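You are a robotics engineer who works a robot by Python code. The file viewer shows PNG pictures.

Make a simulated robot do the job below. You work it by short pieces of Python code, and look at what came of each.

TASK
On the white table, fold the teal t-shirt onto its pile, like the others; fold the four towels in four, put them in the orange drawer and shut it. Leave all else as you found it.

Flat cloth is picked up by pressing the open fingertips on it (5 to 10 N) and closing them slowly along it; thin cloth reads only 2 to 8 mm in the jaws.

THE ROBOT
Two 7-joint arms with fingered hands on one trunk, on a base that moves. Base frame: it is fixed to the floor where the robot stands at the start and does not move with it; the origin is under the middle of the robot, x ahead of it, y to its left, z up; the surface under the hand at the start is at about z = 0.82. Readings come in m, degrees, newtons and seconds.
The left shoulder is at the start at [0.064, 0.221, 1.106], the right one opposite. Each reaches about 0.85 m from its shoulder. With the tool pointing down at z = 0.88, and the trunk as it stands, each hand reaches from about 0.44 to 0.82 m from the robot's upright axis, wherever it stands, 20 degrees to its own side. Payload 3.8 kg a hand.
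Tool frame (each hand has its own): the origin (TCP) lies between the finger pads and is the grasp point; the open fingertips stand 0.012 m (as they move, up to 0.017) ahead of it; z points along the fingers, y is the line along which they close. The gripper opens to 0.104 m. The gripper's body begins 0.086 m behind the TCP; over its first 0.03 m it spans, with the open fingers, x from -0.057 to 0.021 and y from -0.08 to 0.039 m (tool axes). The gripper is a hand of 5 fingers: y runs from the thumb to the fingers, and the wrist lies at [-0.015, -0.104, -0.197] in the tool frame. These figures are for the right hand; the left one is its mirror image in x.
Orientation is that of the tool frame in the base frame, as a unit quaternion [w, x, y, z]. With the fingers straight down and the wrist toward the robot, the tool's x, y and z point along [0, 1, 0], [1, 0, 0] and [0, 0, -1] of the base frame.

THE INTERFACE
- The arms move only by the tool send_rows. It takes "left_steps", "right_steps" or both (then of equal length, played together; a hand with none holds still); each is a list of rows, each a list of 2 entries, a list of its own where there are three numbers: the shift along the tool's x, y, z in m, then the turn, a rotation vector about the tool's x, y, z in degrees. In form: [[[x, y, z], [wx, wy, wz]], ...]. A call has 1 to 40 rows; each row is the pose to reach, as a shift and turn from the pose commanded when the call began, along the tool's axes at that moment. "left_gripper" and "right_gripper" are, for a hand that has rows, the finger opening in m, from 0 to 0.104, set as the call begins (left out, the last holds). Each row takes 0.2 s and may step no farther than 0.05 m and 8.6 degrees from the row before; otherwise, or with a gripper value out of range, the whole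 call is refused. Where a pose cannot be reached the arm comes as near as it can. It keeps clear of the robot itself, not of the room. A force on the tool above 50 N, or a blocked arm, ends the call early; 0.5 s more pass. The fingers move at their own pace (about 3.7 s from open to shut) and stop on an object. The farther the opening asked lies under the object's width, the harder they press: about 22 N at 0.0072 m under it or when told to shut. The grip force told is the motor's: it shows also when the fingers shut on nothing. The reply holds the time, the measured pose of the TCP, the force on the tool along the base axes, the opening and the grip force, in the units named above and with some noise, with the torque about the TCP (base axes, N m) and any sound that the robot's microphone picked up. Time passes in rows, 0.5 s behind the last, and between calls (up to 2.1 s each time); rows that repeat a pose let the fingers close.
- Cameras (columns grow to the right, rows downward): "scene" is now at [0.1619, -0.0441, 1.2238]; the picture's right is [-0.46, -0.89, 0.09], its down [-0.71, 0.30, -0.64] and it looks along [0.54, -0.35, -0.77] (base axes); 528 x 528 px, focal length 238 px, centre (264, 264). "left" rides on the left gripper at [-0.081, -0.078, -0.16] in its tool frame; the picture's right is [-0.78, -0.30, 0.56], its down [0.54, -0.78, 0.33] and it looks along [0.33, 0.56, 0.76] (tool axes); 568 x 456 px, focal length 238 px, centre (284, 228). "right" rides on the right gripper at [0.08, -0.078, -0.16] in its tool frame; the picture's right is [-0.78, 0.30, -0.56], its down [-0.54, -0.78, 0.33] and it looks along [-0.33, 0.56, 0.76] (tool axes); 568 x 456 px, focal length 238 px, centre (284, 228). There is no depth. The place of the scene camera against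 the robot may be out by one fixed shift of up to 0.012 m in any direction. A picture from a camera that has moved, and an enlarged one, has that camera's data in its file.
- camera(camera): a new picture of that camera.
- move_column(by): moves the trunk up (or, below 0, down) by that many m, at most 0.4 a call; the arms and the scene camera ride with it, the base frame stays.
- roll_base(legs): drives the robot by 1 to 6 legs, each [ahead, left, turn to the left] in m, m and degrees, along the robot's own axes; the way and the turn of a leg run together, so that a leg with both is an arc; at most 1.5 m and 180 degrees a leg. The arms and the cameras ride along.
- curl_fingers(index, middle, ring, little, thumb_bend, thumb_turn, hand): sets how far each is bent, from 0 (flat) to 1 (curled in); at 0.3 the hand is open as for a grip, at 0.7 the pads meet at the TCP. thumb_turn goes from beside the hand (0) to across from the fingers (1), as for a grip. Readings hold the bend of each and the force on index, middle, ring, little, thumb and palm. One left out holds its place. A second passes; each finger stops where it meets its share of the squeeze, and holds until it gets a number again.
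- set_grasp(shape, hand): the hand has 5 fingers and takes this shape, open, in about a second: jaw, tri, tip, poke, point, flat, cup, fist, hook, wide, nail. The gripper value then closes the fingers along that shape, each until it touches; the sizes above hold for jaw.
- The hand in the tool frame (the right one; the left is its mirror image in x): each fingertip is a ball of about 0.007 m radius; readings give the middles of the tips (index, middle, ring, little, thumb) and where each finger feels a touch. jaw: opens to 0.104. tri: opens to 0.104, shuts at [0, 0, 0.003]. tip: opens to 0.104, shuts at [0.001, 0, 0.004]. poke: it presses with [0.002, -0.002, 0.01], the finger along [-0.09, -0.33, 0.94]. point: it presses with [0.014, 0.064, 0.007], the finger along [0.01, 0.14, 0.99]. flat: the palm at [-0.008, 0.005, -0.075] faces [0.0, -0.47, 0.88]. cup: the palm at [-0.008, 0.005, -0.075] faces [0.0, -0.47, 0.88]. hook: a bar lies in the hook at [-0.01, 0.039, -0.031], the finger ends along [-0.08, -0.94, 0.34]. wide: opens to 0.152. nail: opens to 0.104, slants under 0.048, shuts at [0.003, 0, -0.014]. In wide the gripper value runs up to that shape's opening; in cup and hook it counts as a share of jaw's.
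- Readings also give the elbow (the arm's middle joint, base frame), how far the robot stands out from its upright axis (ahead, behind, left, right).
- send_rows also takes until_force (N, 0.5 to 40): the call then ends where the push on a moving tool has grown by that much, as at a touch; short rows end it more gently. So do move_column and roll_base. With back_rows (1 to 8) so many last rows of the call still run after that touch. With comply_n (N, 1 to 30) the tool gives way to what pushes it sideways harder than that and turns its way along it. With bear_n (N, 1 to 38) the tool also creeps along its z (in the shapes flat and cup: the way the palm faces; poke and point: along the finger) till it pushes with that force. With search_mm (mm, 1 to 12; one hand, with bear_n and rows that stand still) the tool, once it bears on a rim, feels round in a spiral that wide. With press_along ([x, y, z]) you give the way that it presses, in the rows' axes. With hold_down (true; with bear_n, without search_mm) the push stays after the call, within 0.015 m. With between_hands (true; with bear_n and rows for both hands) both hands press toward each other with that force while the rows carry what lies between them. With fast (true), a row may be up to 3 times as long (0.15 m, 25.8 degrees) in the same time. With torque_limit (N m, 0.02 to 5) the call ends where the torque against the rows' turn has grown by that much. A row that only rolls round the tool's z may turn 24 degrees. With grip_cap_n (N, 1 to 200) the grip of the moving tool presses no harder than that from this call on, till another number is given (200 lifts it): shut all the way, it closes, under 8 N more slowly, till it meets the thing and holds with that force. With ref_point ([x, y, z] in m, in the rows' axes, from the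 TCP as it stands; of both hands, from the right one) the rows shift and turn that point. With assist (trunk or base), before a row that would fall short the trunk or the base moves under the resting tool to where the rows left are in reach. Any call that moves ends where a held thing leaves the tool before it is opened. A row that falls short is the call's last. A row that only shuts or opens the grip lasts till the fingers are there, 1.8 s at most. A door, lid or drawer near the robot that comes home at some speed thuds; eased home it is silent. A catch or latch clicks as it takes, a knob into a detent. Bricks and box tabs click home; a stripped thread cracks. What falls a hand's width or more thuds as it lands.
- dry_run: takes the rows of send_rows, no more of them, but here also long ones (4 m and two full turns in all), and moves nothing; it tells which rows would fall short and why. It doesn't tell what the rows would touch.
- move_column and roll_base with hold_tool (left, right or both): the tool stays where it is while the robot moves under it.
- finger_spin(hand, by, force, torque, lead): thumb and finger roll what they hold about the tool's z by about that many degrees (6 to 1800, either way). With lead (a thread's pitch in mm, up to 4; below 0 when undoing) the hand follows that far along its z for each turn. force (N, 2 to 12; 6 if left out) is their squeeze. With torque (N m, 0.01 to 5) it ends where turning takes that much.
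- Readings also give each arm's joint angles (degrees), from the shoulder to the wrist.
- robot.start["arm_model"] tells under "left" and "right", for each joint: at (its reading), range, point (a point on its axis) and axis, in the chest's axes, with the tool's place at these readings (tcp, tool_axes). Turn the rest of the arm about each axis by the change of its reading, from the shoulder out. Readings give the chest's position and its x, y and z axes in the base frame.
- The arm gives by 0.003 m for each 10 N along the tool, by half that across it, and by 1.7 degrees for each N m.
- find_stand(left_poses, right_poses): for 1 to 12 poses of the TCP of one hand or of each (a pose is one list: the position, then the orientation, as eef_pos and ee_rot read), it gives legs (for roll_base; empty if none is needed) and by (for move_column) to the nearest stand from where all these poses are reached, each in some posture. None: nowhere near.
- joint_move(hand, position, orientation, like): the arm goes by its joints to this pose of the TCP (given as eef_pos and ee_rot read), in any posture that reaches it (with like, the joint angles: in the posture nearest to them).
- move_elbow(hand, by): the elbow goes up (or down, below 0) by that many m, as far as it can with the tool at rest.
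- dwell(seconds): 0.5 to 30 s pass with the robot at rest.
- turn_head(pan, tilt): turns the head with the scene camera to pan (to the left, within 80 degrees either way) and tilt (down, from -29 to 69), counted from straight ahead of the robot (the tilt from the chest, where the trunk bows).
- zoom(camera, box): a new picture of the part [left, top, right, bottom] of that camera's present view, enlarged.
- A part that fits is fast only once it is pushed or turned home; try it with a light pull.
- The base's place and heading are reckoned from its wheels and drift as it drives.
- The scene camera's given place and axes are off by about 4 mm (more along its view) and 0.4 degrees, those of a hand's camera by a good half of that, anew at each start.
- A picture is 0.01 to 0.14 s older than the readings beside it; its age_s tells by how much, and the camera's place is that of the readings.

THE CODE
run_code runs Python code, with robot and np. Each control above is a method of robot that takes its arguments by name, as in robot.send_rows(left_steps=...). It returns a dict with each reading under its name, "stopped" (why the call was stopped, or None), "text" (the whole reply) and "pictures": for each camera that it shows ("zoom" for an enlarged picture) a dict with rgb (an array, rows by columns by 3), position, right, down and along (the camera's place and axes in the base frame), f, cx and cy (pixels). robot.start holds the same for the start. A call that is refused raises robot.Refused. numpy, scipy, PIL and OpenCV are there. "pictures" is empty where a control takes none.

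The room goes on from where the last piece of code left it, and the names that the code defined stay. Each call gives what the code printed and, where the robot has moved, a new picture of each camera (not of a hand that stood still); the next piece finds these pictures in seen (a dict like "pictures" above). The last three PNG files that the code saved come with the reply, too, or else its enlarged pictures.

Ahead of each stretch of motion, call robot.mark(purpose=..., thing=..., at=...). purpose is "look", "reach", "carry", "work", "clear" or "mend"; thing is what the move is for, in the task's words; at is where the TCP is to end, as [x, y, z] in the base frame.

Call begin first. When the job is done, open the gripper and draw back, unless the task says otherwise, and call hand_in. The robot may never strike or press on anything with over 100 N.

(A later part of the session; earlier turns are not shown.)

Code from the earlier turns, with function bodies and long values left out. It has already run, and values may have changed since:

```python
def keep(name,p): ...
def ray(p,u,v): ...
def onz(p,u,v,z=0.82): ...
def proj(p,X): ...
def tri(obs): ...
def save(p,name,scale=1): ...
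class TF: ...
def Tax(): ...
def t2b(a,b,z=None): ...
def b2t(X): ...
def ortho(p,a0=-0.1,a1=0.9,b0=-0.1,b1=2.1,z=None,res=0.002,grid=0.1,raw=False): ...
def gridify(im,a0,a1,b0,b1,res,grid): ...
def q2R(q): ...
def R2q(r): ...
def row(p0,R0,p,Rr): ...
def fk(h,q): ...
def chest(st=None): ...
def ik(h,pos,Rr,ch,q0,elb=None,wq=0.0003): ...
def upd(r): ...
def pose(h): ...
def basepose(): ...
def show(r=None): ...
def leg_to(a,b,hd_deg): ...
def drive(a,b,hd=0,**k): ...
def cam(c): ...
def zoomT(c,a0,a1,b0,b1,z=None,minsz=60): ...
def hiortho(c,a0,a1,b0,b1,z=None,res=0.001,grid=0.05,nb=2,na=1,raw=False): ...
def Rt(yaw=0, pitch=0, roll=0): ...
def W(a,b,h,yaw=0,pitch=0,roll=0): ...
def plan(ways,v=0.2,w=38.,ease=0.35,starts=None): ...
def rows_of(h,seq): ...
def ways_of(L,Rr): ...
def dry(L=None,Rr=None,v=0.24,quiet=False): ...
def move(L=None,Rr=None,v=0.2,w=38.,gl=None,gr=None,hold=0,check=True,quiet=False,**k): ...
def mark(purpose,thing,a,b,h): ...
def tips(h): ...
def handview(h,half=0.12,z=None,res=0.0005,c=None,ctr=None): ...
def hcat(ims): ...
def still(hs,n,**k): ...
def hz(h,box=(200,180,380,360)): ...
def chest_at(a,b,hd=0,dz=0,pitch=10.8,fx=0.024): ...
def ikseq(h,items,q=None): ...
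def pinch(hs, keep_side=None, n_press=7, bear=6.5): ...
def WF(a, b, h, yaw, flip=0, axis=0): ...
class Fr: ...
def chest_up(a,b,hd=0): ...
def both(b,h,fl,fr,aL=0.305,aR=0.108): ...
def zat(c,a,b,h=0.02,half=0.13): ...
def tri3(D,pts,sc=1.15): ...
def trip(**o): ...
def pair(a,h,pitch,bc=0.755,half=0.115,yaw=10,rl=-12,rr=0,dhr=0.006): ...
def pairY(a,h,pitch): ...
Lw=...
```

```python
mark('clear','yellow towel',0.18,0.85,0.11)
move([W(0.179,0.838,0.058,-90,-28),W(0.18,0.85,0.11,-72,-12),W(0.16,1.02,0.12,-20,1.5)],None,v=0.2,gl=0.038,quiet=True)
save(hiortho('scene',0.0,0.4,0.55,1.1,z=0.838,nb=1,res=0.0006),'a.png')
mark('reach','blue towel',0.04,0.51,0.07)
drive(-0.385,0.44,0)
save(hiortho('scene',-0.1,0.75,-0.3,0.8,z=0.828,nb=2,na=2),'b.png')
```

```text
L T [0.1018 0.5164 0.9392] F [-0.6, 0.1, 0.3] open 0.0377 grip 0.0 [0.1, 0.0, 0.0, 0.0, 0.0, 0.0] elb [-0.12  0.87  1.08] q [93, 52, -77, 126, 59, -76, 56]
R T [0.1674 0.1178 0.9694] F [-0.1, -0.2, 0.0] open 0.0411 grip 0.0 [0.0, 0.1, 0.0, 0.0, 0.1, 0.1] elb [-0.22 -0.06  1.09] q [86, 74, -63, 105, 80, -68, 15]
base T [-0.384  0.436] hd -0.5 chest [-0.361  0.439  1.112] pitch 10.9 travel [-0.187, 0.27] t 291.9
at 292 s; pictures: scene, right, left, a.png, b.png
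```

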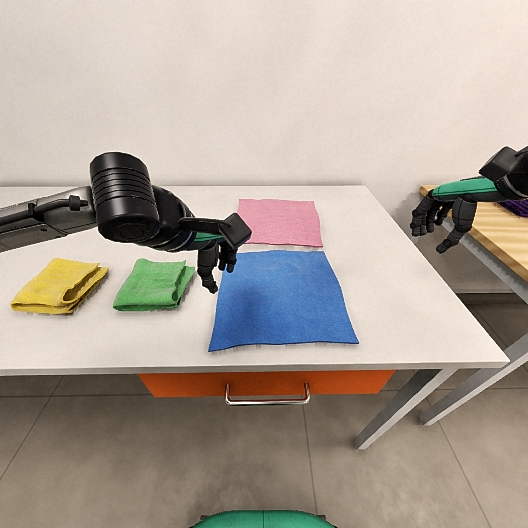

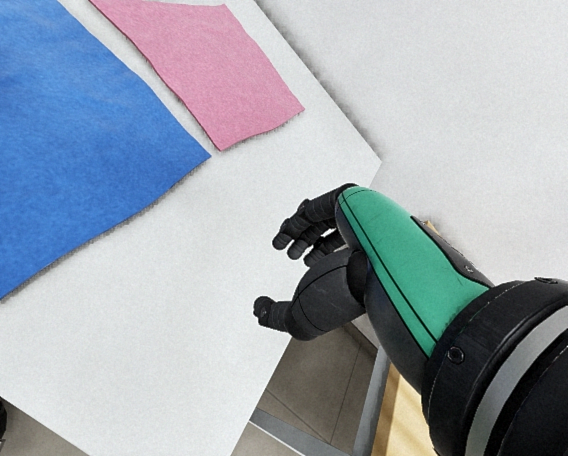

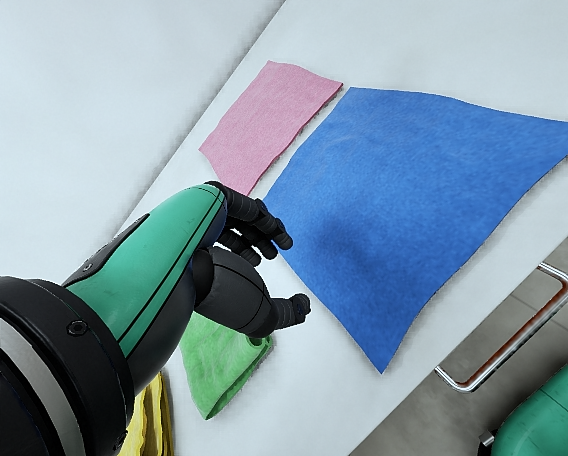

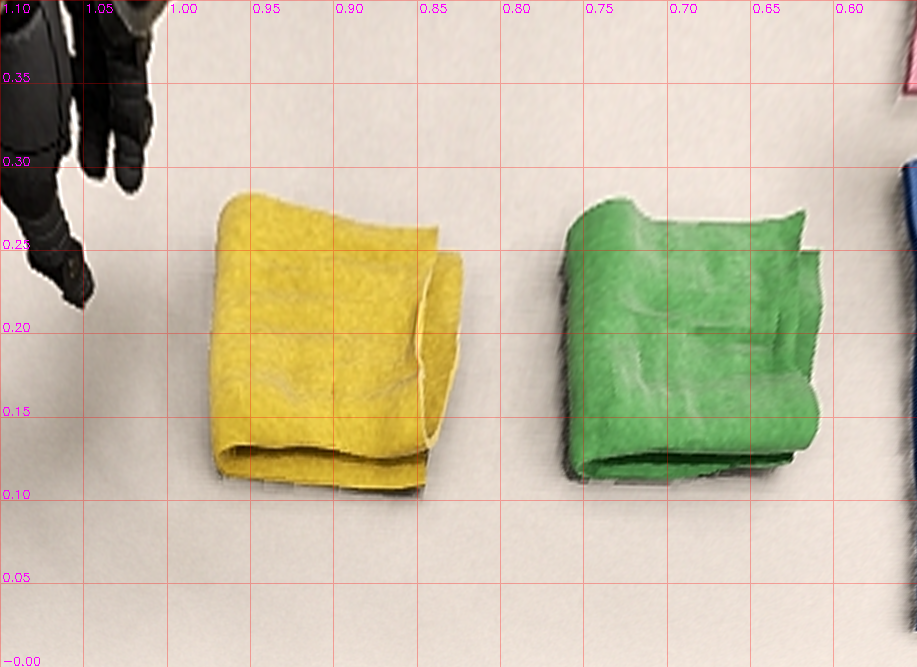

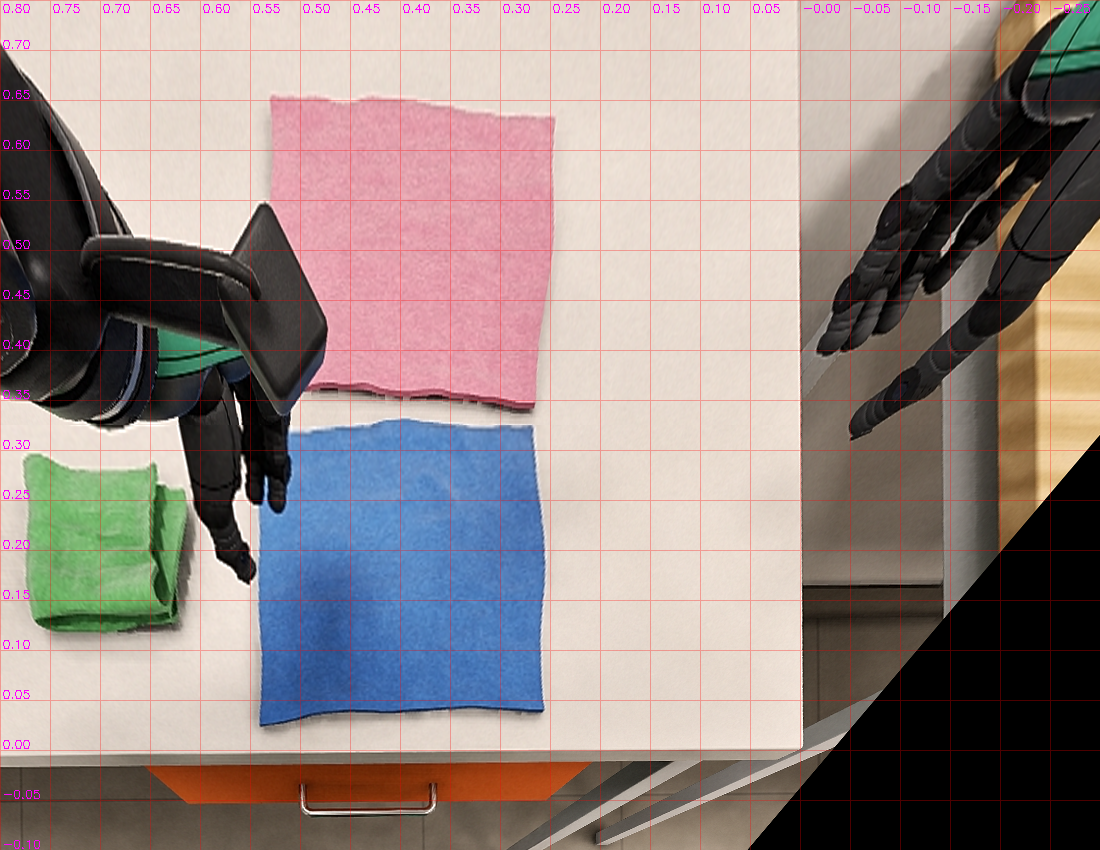

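```python
mark('reach','blue towel',0.043,0.516,0.06)
move(W(0.043,0.516,0.06,-10,2.5),W(0.05,0.283,0.06,10,2.5),gr=0.038)
save(hcat([handview('left',z=0.826),handview('right',z=0.824)]),'a.png',1.2)
save(hcat([hiortho(c,-0.05,0.45,0.15,0.65,z=0.825,nb=1) for c in('left','right')]),'b.png',1.3)
```

```text
L T [0.0431 0.5165 0.8803] F [-0.4, 0.1, 0.4] open 0.0377 grip 0.1 [0.0, 0.1, 0.1, 0.0, 0.1, 0.1] elb [-0.13  0.88  1.06] q [86, 53, -82, 138, 43, -83, 76]
R T [0.0501 0.2837 0.8803] F [0.1, -0.7, 0.0] open 0.0389 grip 0.1 [0.0, 0.0, 0.1, 0.0, 0.0, 0.0] elb [-0.2  -0.05  1.06] q [77, 70, -72, 140, 46, -73, 63]
base T [-0.384  0.436] hd -0.5 chest [-0.361  0.44   1.112] pitch 10.9 travel [-0.187, 0.27] t 294.0
at 294 s; pictures: scene, right, left, a.png, b.png
```

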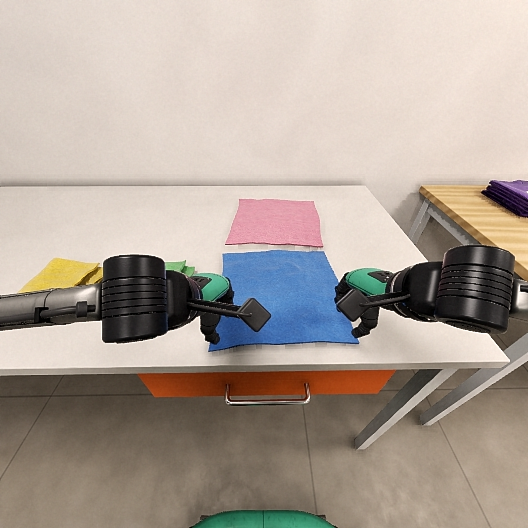

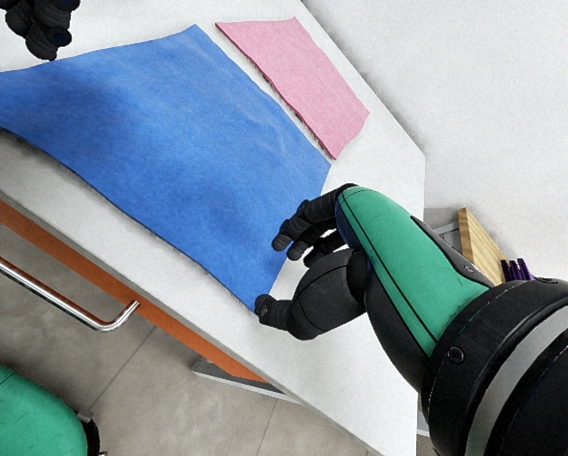

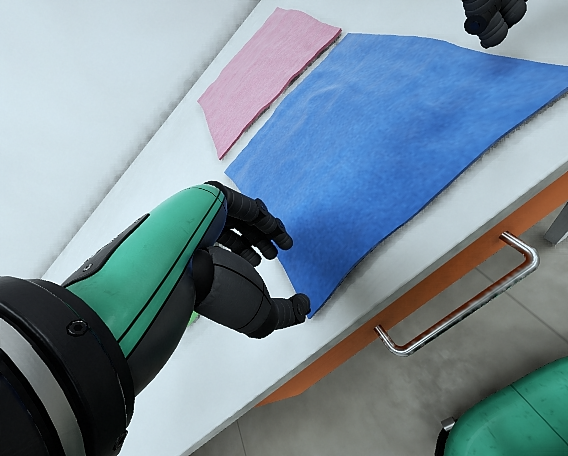

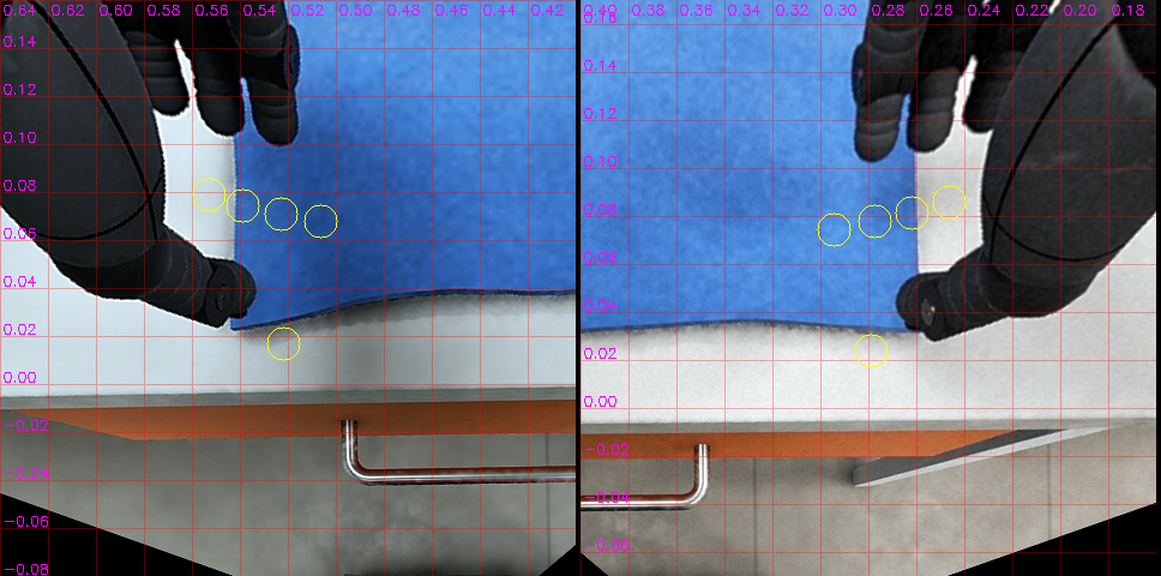

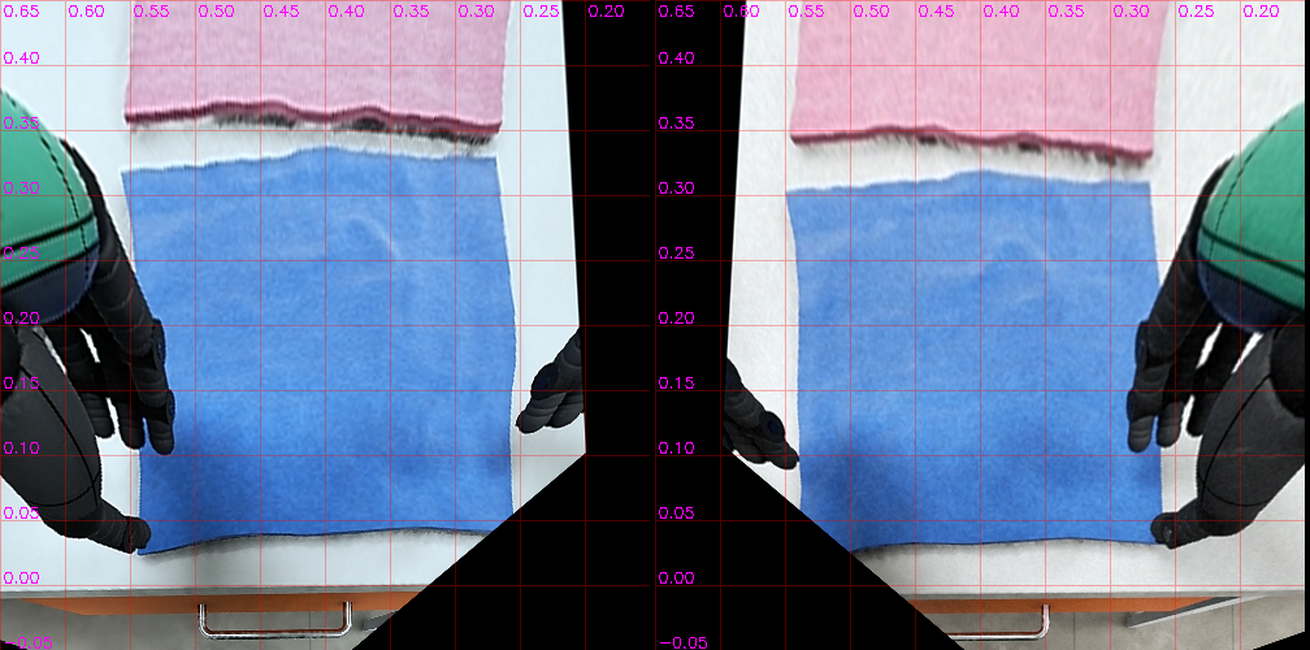

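```python
mark('reach','blue towel',0.044,0.516,0.014)
move(W(0.044,0.516,0.026,-10,2.5),W(0.05,0.2835,0.023,10,2.5),v=0.1,quiet=True)
pinch(['left','right'],{'left':+1,'right':+1},n_press=7)
save(hcat([hz('left'),hz('right')]),'a.png')
Lw=[W(0.078,0.515,0.055,-10,0),W(0.12,0.517,0.10,-10,-8),W(0.175,0.519,0.112,-10,-16),W(0.24,0.522,0.085,-10,-23),W(0.281,0.524,0.038,-10,-26)]
Rw=[W(0.084,0.287,0.055,10,0),W(0.125,0.289,0.098,10,-8),W(0.178,0.291,0.11,10,-16),W(0.24,0.294,0.083,10,-23),W(0.28,0.296,0.038,10,-26)]
dry(Lw+[W(0.293,0.524,0.042,-10,-22),W(0.325,0.524,0.055,-10,-12)],Rw+[W(0.292,0.296,0.042,10,-22),W(0.325,0.296,0.055,10,-12)])
```

```text
left pressed at [0.0442 0.5158 0.8338] [-0.2, 0.6, 7.6]
right pressed at [0.0502 0.2832 0.8319] [-0.7, -0.9, 6.7]
L T [0.0626 0.5125 0.8348] F [-1.8, 0.0, 6.7] open 0.0 grip 21.9 [0.0, 0.0, 0.0, 0.1, 0.0, 0.1] elb [-0.12  0.87  1.04] q [82, 50, -87, 132, 35, -78, 76]
R T [0.0695 0.287  0.8334] F [-0.1, 0.3, 4.6] open 0.0 grip 21.5 [0.1, 0.0, 0.1, 0.0, 0.1, 0.0] elb [-0.19 -0.04  1.04] q [72, 66, -76, 134, 38, -69, 64]
base T [-0.384  0.437] hd -0.5 chest [-0.362  0.44   1.112] pitch 10.8 travel [-0.187, 0.27] t 299.5
DRY 10 every row is in reach
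at 300 s; pictures: scene, right, left, a.png
```

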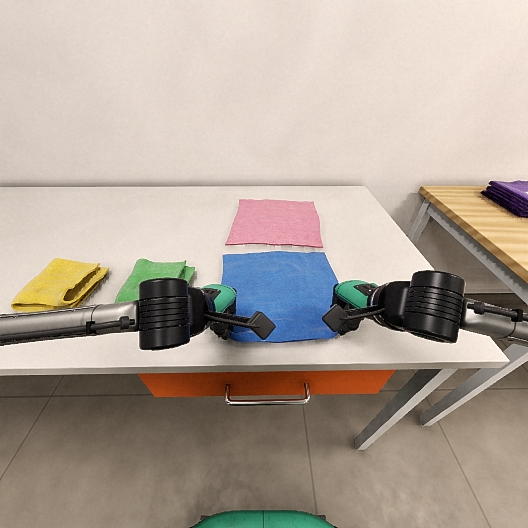

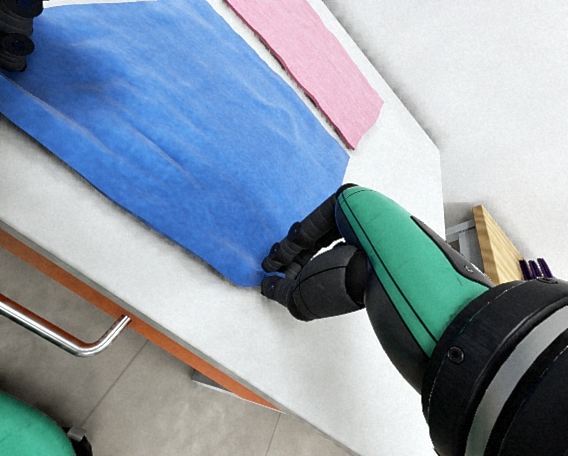

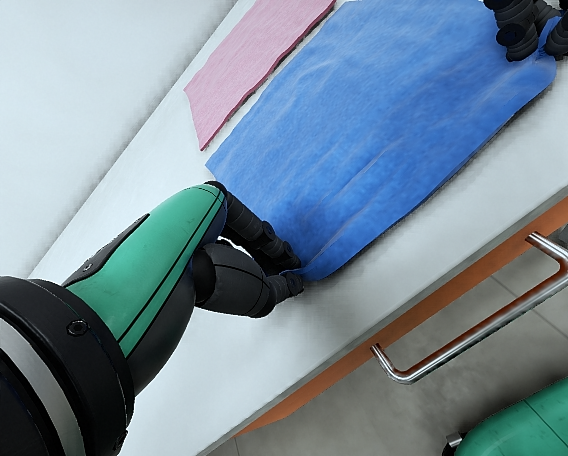

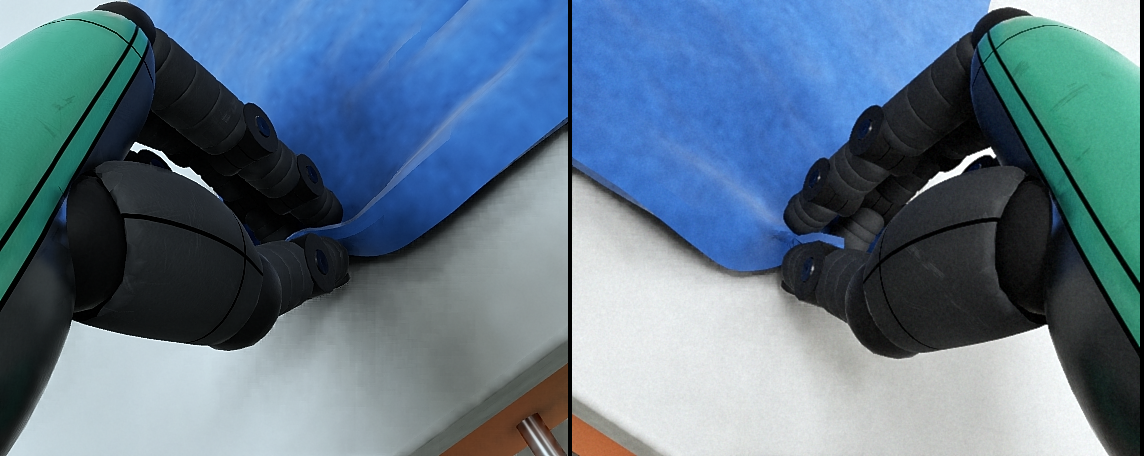

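```python
mark('work','blue towel',0.28,0.296,0.038)
move(Lw[:3],Rw[:3],v=0.1)
save(hcat([hz('left',(130,150,380,400)),hz('right',(130,150,380,400))]),'a.png')
```

```text
L T [0.1763 0.5195 0.9294] F [-0.5, -0.6, 0.2] open 0.0 grip 21.9 [0.0, 0.1, 0.1, 0.0, 0.1, 0.1] elb [-0.06  0.8   1.09] q [95, 34, -76, 93, 70, -86, 47]
R T [0.179  0.291  0.9269] F [0.1, 0.6, -0.2] open 0.0 grip 22.1 [0.0, 0.1, 0.0, 0.1, 0.0, 0.1] elb [-0.09  0.04  1.07] q [90, 42, -69, 95, 69, -88, 39]
base T [-0.384  0.437] hd -0.5 chest [-0.362  0.44   1.113] pitch 10.9 travel [-0.187, 0.27] t 302.3
at 302 s; pictures: scene, right, left, a.png
```

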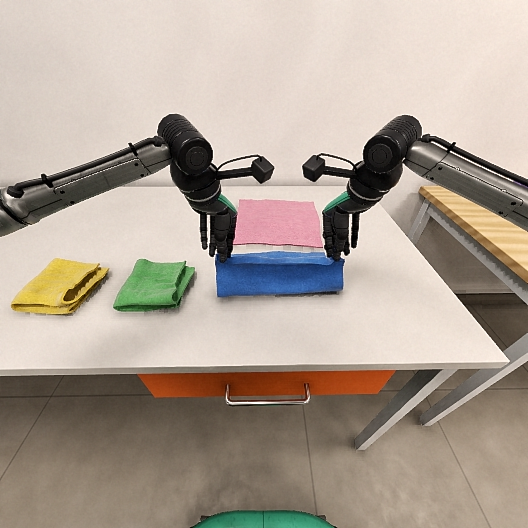

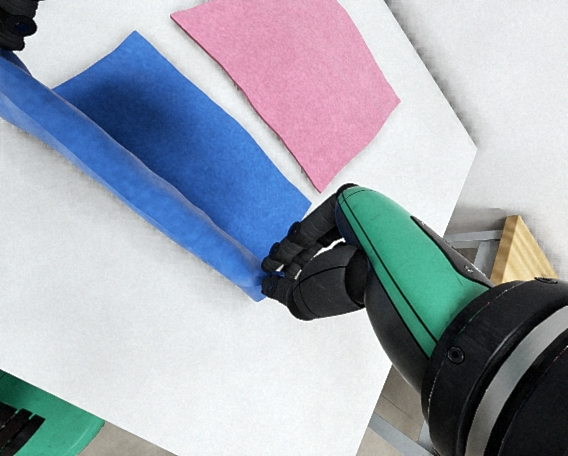

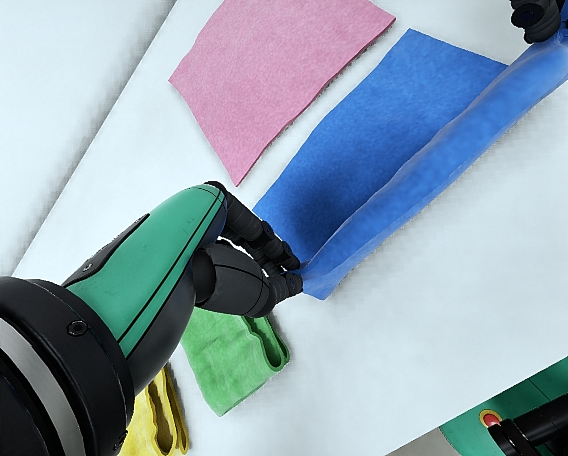

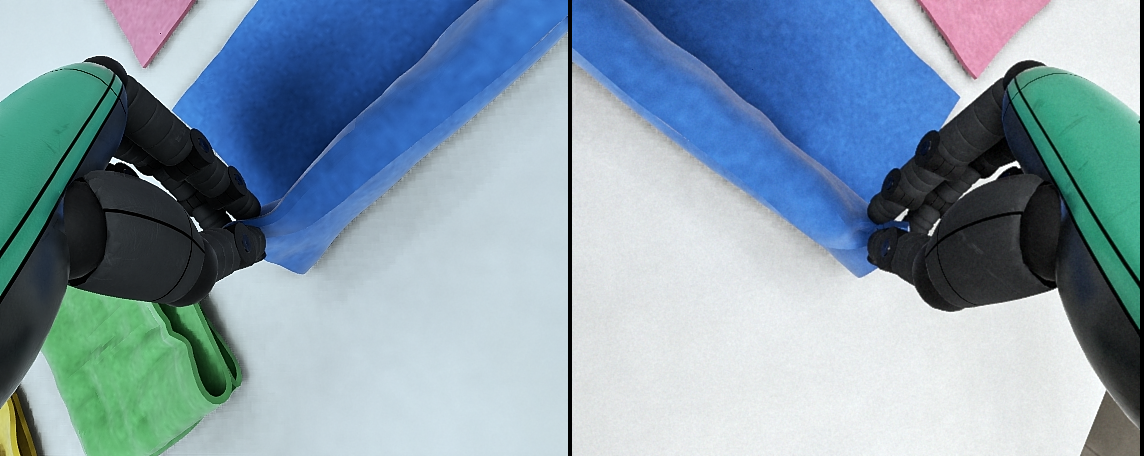

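```python
Lw=[W(0.238,0.522,0.085,-10,-25),W(0.275,0.524,0.038,-10,-30)]
Rw=[W(0.238,0.294,0.083,10,-25),W(0.274,0.296,0.038,10,-30)]
if not dry(Lw,Rw):
    Lw[-1]=W(0.275,0.524,0.038,-10,-26);Rw[-1]=W(0.274,0.296,0.038,10,-26)
move(Lw,Rw,v=0.09)
save(hiortho('scene',0.05,0.45,0.2,0.62,z=0.832,nb=1,res=0.0006),'a.png')
save(hcat([hiortho(c,0.05,0.45,0.2,0.62,z=0.828,nb=1,res=0.0007) for c in('left','right')]),'b.png')
```

```text
DRY 5 every row is in reach
L T [0.2748 0.5241 0.8575] F [-0.7, -0.7, 0.1] open 0.0 grip 21.5 [0.0, 0.0, 0.0, 0.0, 0.0, 0.0] elb [-0.03  0.63  1.09] q [96, 1, -77, 23, 74, -84, 12]
R T [0.2734 0.2955 0.8572] F [0.1, 0.4, 0.0] open 0.0 grip 21.8 [0.0, 0.0, 0.0, 0.1, 0.0, 0.0] elb [-0.03  0.19  1.08] q [93, 10, -72, 33, 70, -86, 11]
base T [-0.384  0.437] hd -0.5 chest [-0.361  0.44   1.113] pitch 10.9 travel [-0.187, 0.27] t 304.7
at 305 s; pictures: scene, right, left, a.png, b.png
```

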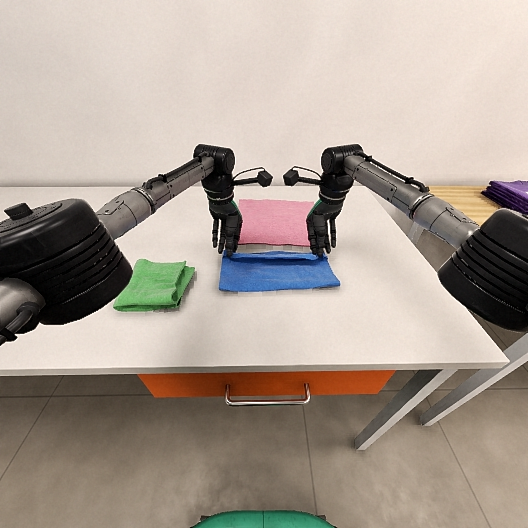

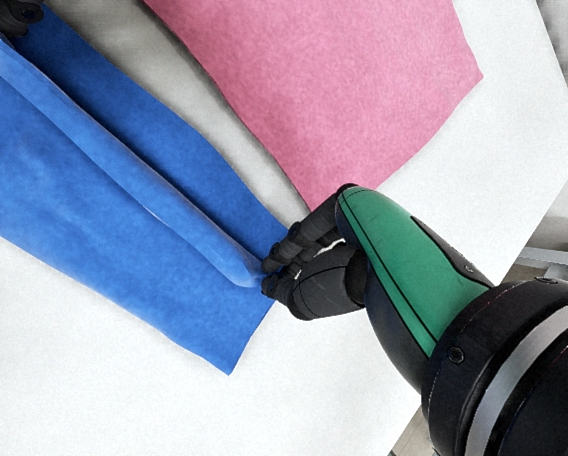

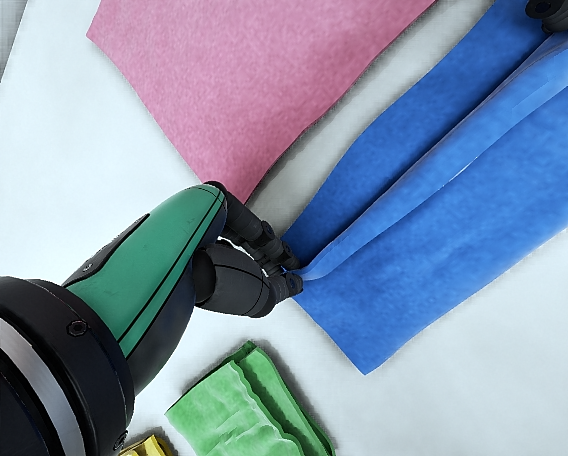

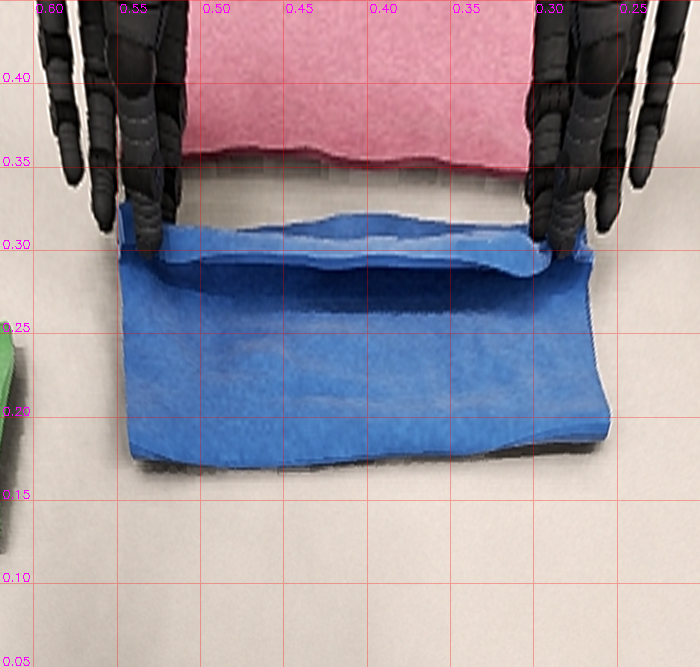

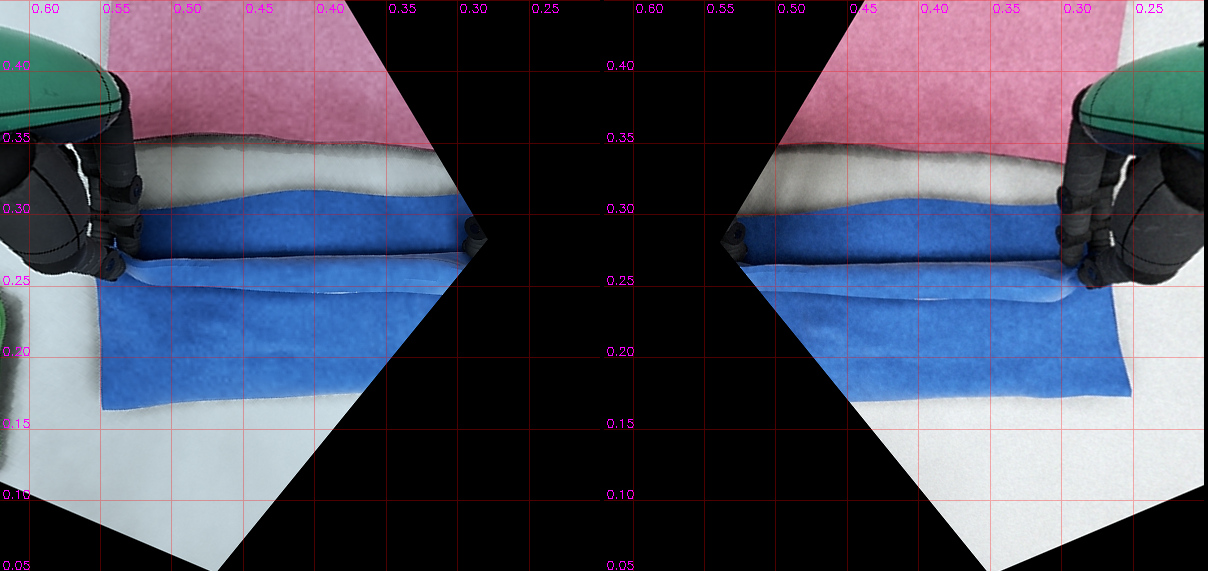

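```python
mark('clear','blue towel',0.33,0.296,0.06)
move(W(0.282,0.524,0.04,-10,-27),W(0.28,0.296,0.04,10,-27),v=0.02,gl=0.04,gr=0.04,hold=3,quiet=True)
move([W(0.305,0.524,0.04,-10,-16),W(0.335,0.526,0.05,-10,-5),W(0.34,0.55,0.10,-12,0)],[W(0.304,0.296,0.04,10,-16),W(0.334,0.294,0.05,10,-5),W(0.32,0.27,0.09,30,0)],v=0.13)
save(hiortho('scene',0.05,0.45,0.2,0.62,z=0.83,nb=1,res=0.0006),'a.png')
save(zat('scene',0.24,0.41,0.01,0.17),'b.png',1.3)
```

```text
L T [0.3404 0.5507 0.9199] F [-0.2, 0.5, 0.4] open 0.04 grip 0.1 [0.1, 0.1, 0.0, 0.0, 0.0, 0.0] elb [-0.04  0.75  1.08] q [96, 24, -77, 60, 65, -63, 26]
R T [0.3199 0.2705 0.9103] F [0.0, -0.3, 0.0] open 0.0422 grip 0.1 [0.0, 0.0, 0.1, 0.0, 0.0, 0.0] elb [-0.07  0.08  1.06] q [88, 32, -66, 63, 74, -63, -3]
base T [-0.384  0.436] hd -0.5 chest [-0.361  0.44   1.112] pitch 10.9 travel [-0.187, 0.27] t 308.3
at 308 s; pictures: scene, right, left, a.png, b.png
```

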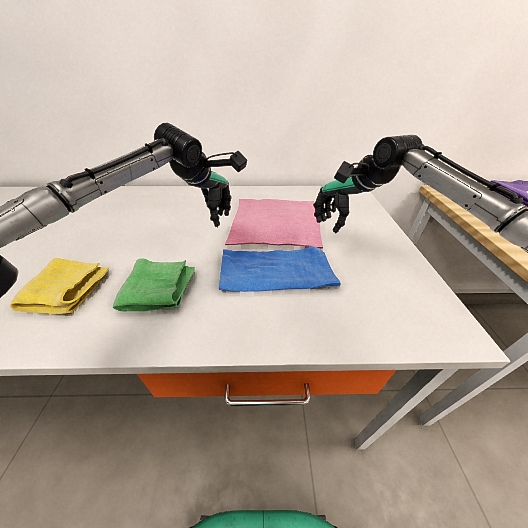

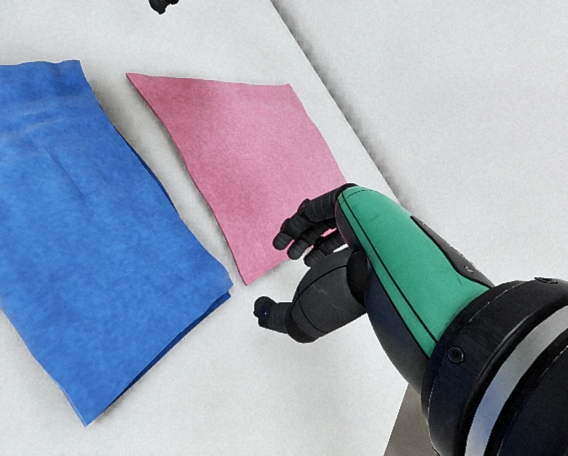

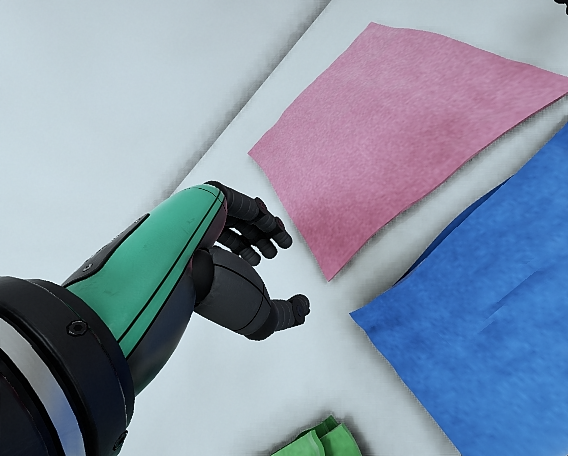

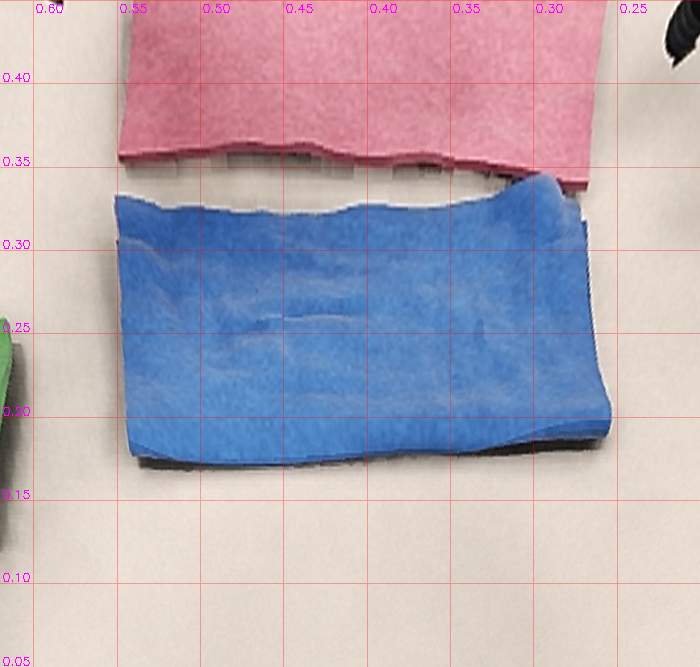

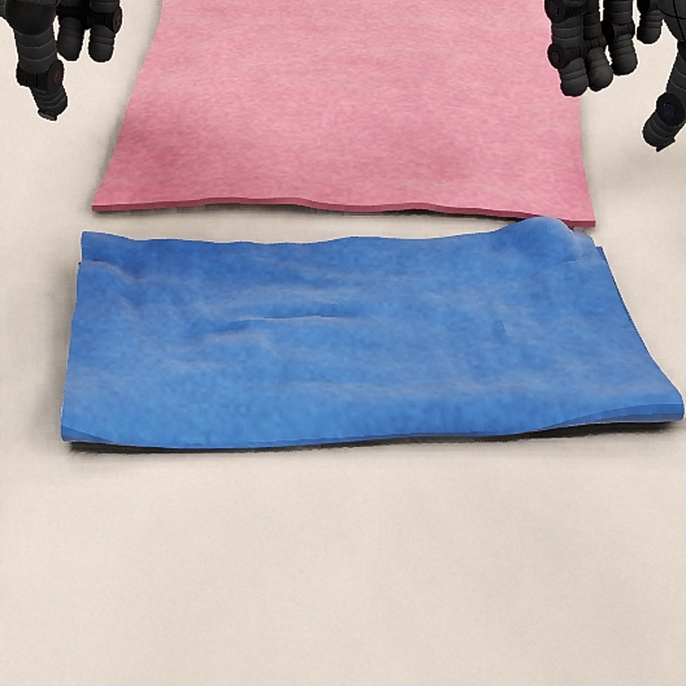

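```python
mark('reach','blue towel',0.245,0.283,0.06)
drive(-0.30,0.455,0)
move(W(0.33,0.76,0.15,-12,0),W(0.243,0.283,0.06,88,4),gr=0.045)
save(hcat([handview('right',z=0.827),hiortho('right',0.1,0.4,0.22,0.6,z=0.826,nb=1,res=0.0006)]),'b.png',1.2)
```

```text
L T [0.4217 0.5769 0.919 ] F [-0.2, 0.2, 0.3] open 0.04 grip 0.1 [0.0, 0.0, 0.1, 0.0, 0.0, 0.0] elb [0.04 0.77 1.08] q [95, 24, -77, 60, 65, -63, 26]
R T [0.4049 0.2971 0.9098] F [0.1, 0.0, -0.1] open 0.0422 grip 0.1 [0.1, 0.0, 0.1, 0.0, 0.0, 0.0] elb [0.02 0.11 1.06] q [88, 32, -66, 63, 74, -63, -3]
base T [-0.305  0.46 ] hd 0.3 chest [-0.277  0.46   1.112] pitch 11.0 travel [-0.187, 0.269] t 310.1
L T [0.3298 0.7604 0.971 ] F [-0.4, 0.1, 0.3] open 0.04 grip 0.1 [0.0, 0.1, 0.0, 0.1, 0.1, 0.0] elb [-0.07  0.92  1.09] q [94, 59, -70, 88, 76, -68, 16]
R T [0.2427 0.2828 0.8804] F [0.1, -0.2, 0.1] open 0.0451 grip 0.1 [0.0, 0.1, 0.0, 0.0, 0.0, 0.0] elb [-0.05  0.03  1.02] q [73, 50, -56, 85, 106, -78, -60]
base T [-0.305  0.46 ] hd 0.3 chest [-0.278  0.46   1.112] pitch 10.9 travel [-0.187, 0.269] t 312.6
at 313 s; pictures: scene, right, left, b.png
```

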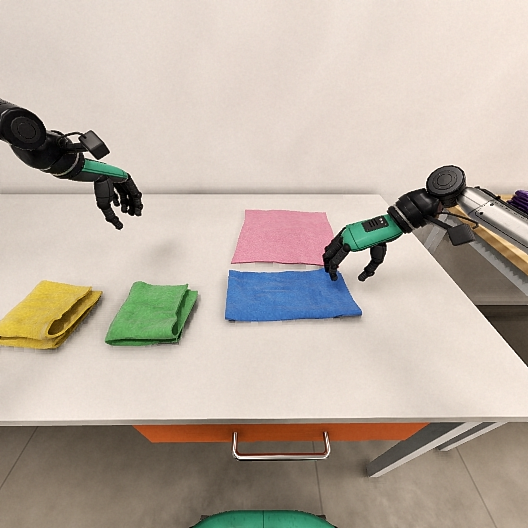

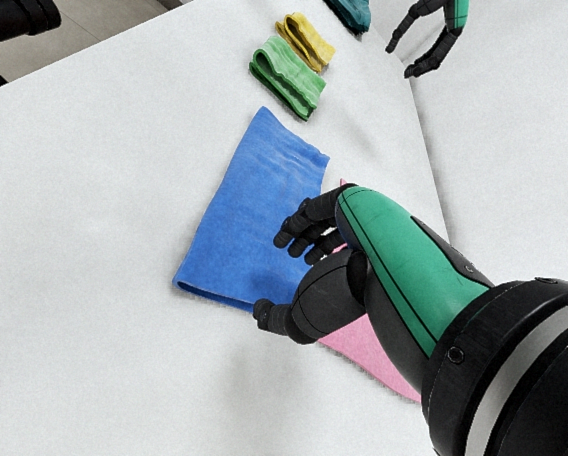

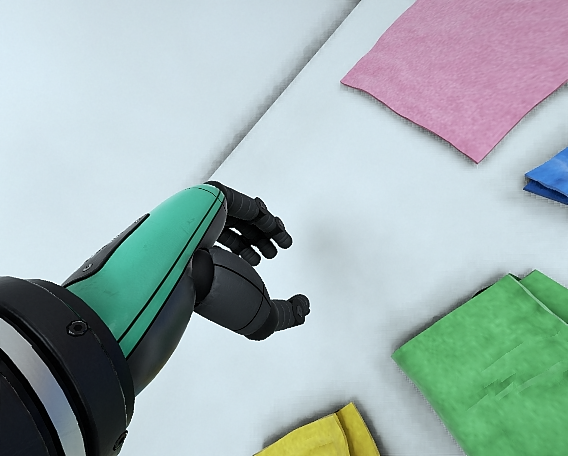

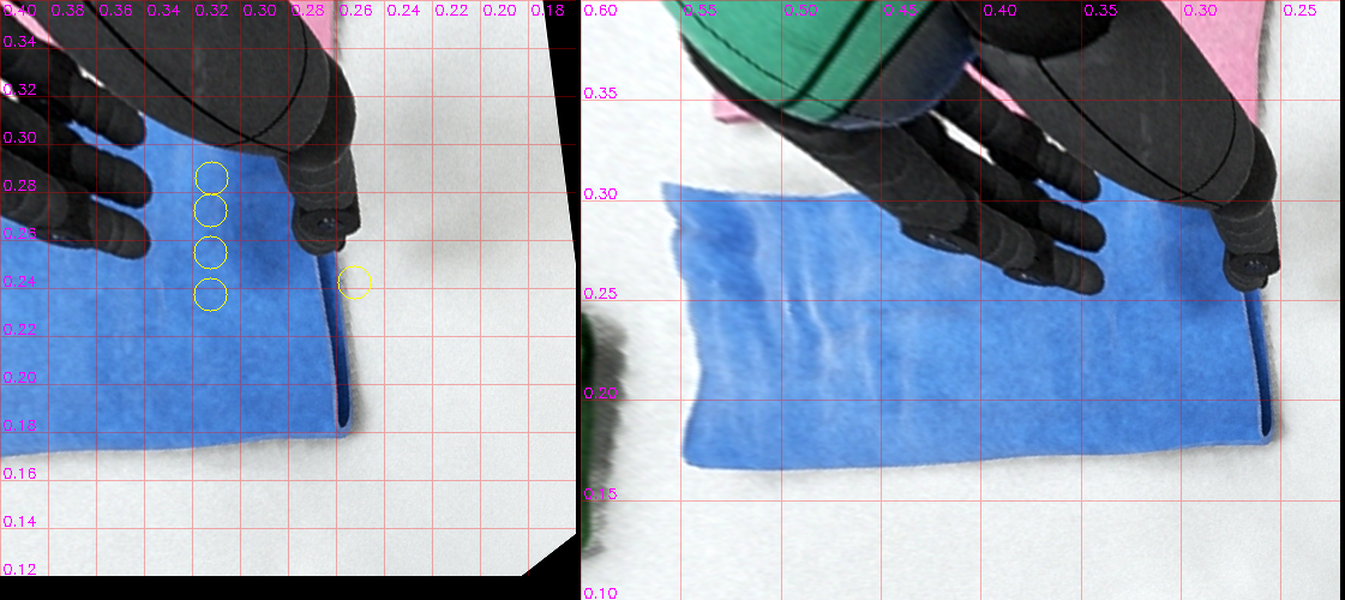

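```python
mark('reach','blue towel',0.244,0.283,0.013)
move(None,W(0.244,0.283,0.025,90,4),v=0.1,quiet=True)
pinch(['right'],{'right':+1},n_press=7)
save(hz('right',(150,150,400,400)),'a.png')
save(zat('scene',0.24,0.3,0.02,0.12),'b.png')
```

```text
right pressed at [0.2436 0.2839 0.8312] [-0.8, -1.0, 5.4]
L T [0.3294 0.7601 0.9713] F [-0.2, 0.1, 0.4] open 0.04 grip 0.0 [0.0, 0.0, 0.1, 0.0, 0.0, 0.0] elb [-0.07  0.92  1.09] q [94, 59, -70, 88, 76, -68, 16]
R T [0.2441 0.3077 0.8337] F [0.3, -0.2, 6.0] open 0.0 grip 22.1 [0.0, 0.1, 0.0, 0.1, 0.1, 0.1] elb [-0.04  0.05  1.  ] q [70, 45, -58, 82, 103, -75, -63]
base T [-0.305  0.46 ] hd 0.3 chest [-0.279  0.46   1.112] pitch 10.9 travel [-0.187, 0.269] t 318.4
at 318 s; pictures: scene, right, a.png, b.png
```

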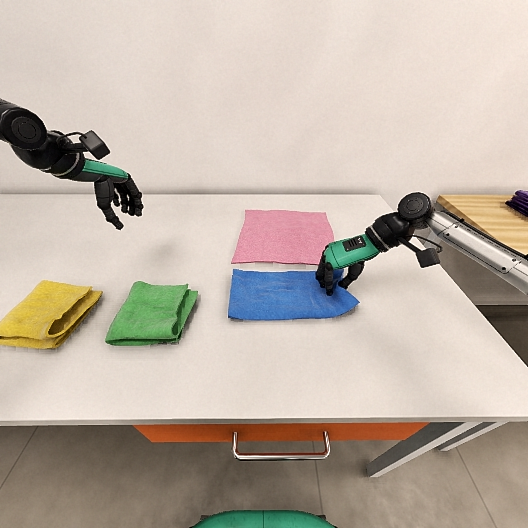

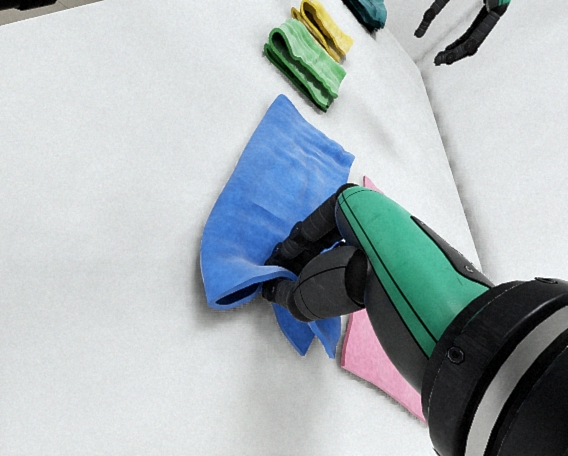

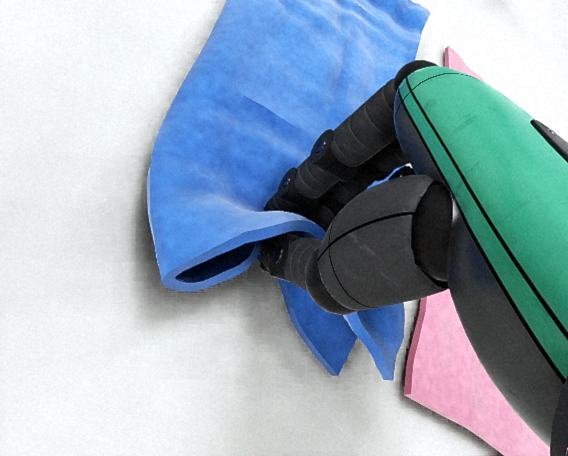

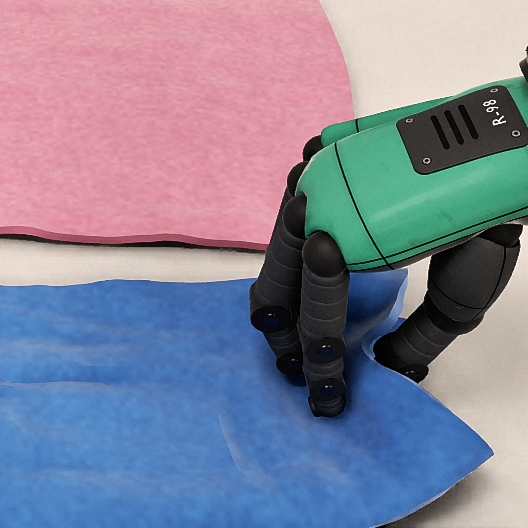

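```python
mark('work','blue towel',0.236,0.506,0.043)
Rw=[W(0.244,0.322,0.055,90,0),W(0.242,0.363,0.093,90,-10),W(0.24,0.41,0.10,90,-22),W(0.238,0.468,0.078,90,-34),W(0.236,0.506,0.043,90,-40)]
dry(None,Rw+[W(0.236,0.516,0.047,90,-37),W(0.236,0.538,0.058,88,-26)])
move(None,Rw[:3],v=0.09)
save(hz('right',(130,150,400,420)),'a.png')
save(hiortho('scene',0.05,0.45,0.2,0.62,z=0.83,nb=1,res=0.0006),'b.png')
```

```text
DRY 10 every row is in reach
L T [0.3299 0.7599 0.9712] F [-0.4, 0.1, 0.6] open 0.04 grip 0.0 [0.0, 0.1, 0.0, 0.1, 0.0, 0.1] elb [-0.07  0.92  1.09] q [94, 59, -70, 88, 76, -68, 16]
R T [0.239  0.4093 0.9172] F [-0.1, -0.5, -0.2] open 0.0 grip 22.0 [0.0, 0.0, 0.1, 0.1, 0.1, 0.1] elb [0.04 0.15 1.07] q [91, 24, -70, 80, 87, -92, -36]
base T [-0.305  0.46 ] hd 0.3 chest [-0.278  0.46   1.112] pitch 11.0 travel [-0.187, 0.269] t 320.8
at 321 s; pictures: scene, right, a.png, b.png
```

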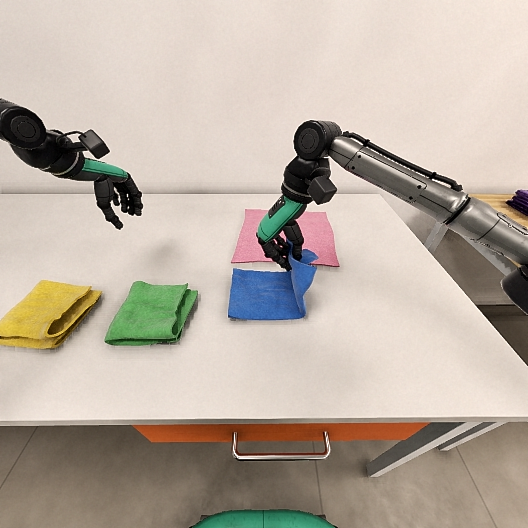

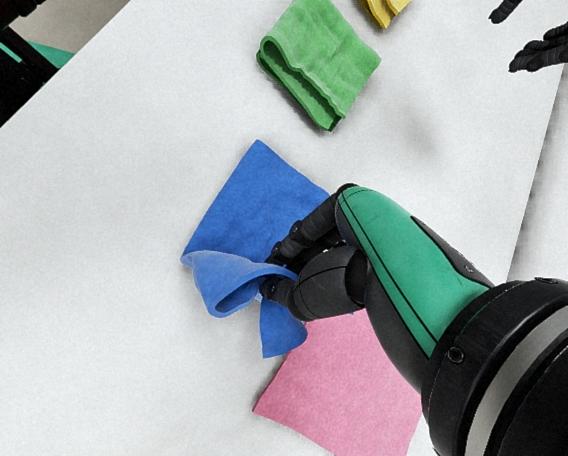

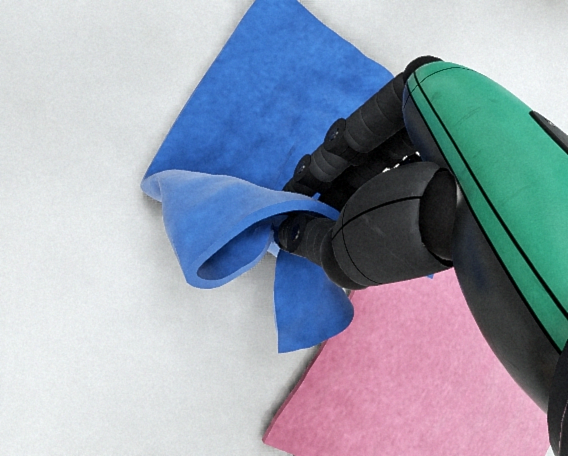

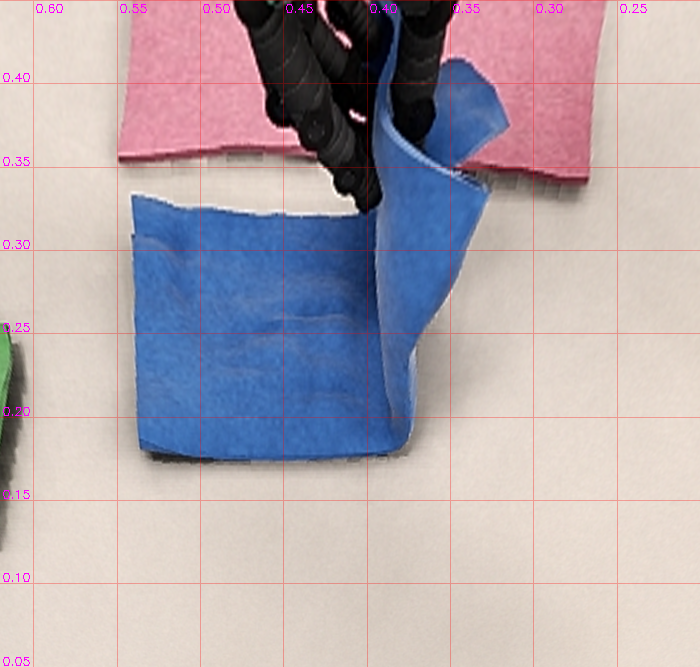

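```python
move(None,Rw[3:],v=0.09,quiet=True)
save(hiortho('scene',0.05,0.45,0.25,0.67,z=0.835,nb=1,res=0.0006),'a.png')
mark('clear','blue towel',0.236,0.516,0.047)
move(None,W(0.236,0.516,0.047,90,-37),v=0.02,gr=0.04,hold=3)
save(zat('scene',0.24,0.47,0.02,0.13),'b.png',1.3)
save(hz('right',(150,150,420,420)),'c.png',1.2)
```

```text
L T [0.3299 0.7599 0.9709] F [-0.5, 0.0, 0.7] open 0.04 grip 0.0 [0.1, 0.0, 0.1, 0.1, 0.0, 0.1] elb [-0.07  0.92  1.09] q [94, 59, -70, 88, 76, -68, 16]
R T [0.2363 0.5158 0.8675] F [-0.1, -0.1, 0.2] open 0.0407 grip 0.1 [0.0, 0.1, 0.0, 0.1, 0.0, 0.0] elb [0.05 0.29 1.08] q [95, -4, -83, 53, 81, -92, -33]
base T [-0.305  0.46 ] hd 0.3 chest [-0.278  0.46   1.112] pitch 10.9 travel [-0.187, 0.269] t 325.2
at 325 s; pictures: scene, right, a.png, b.png, c.png
```

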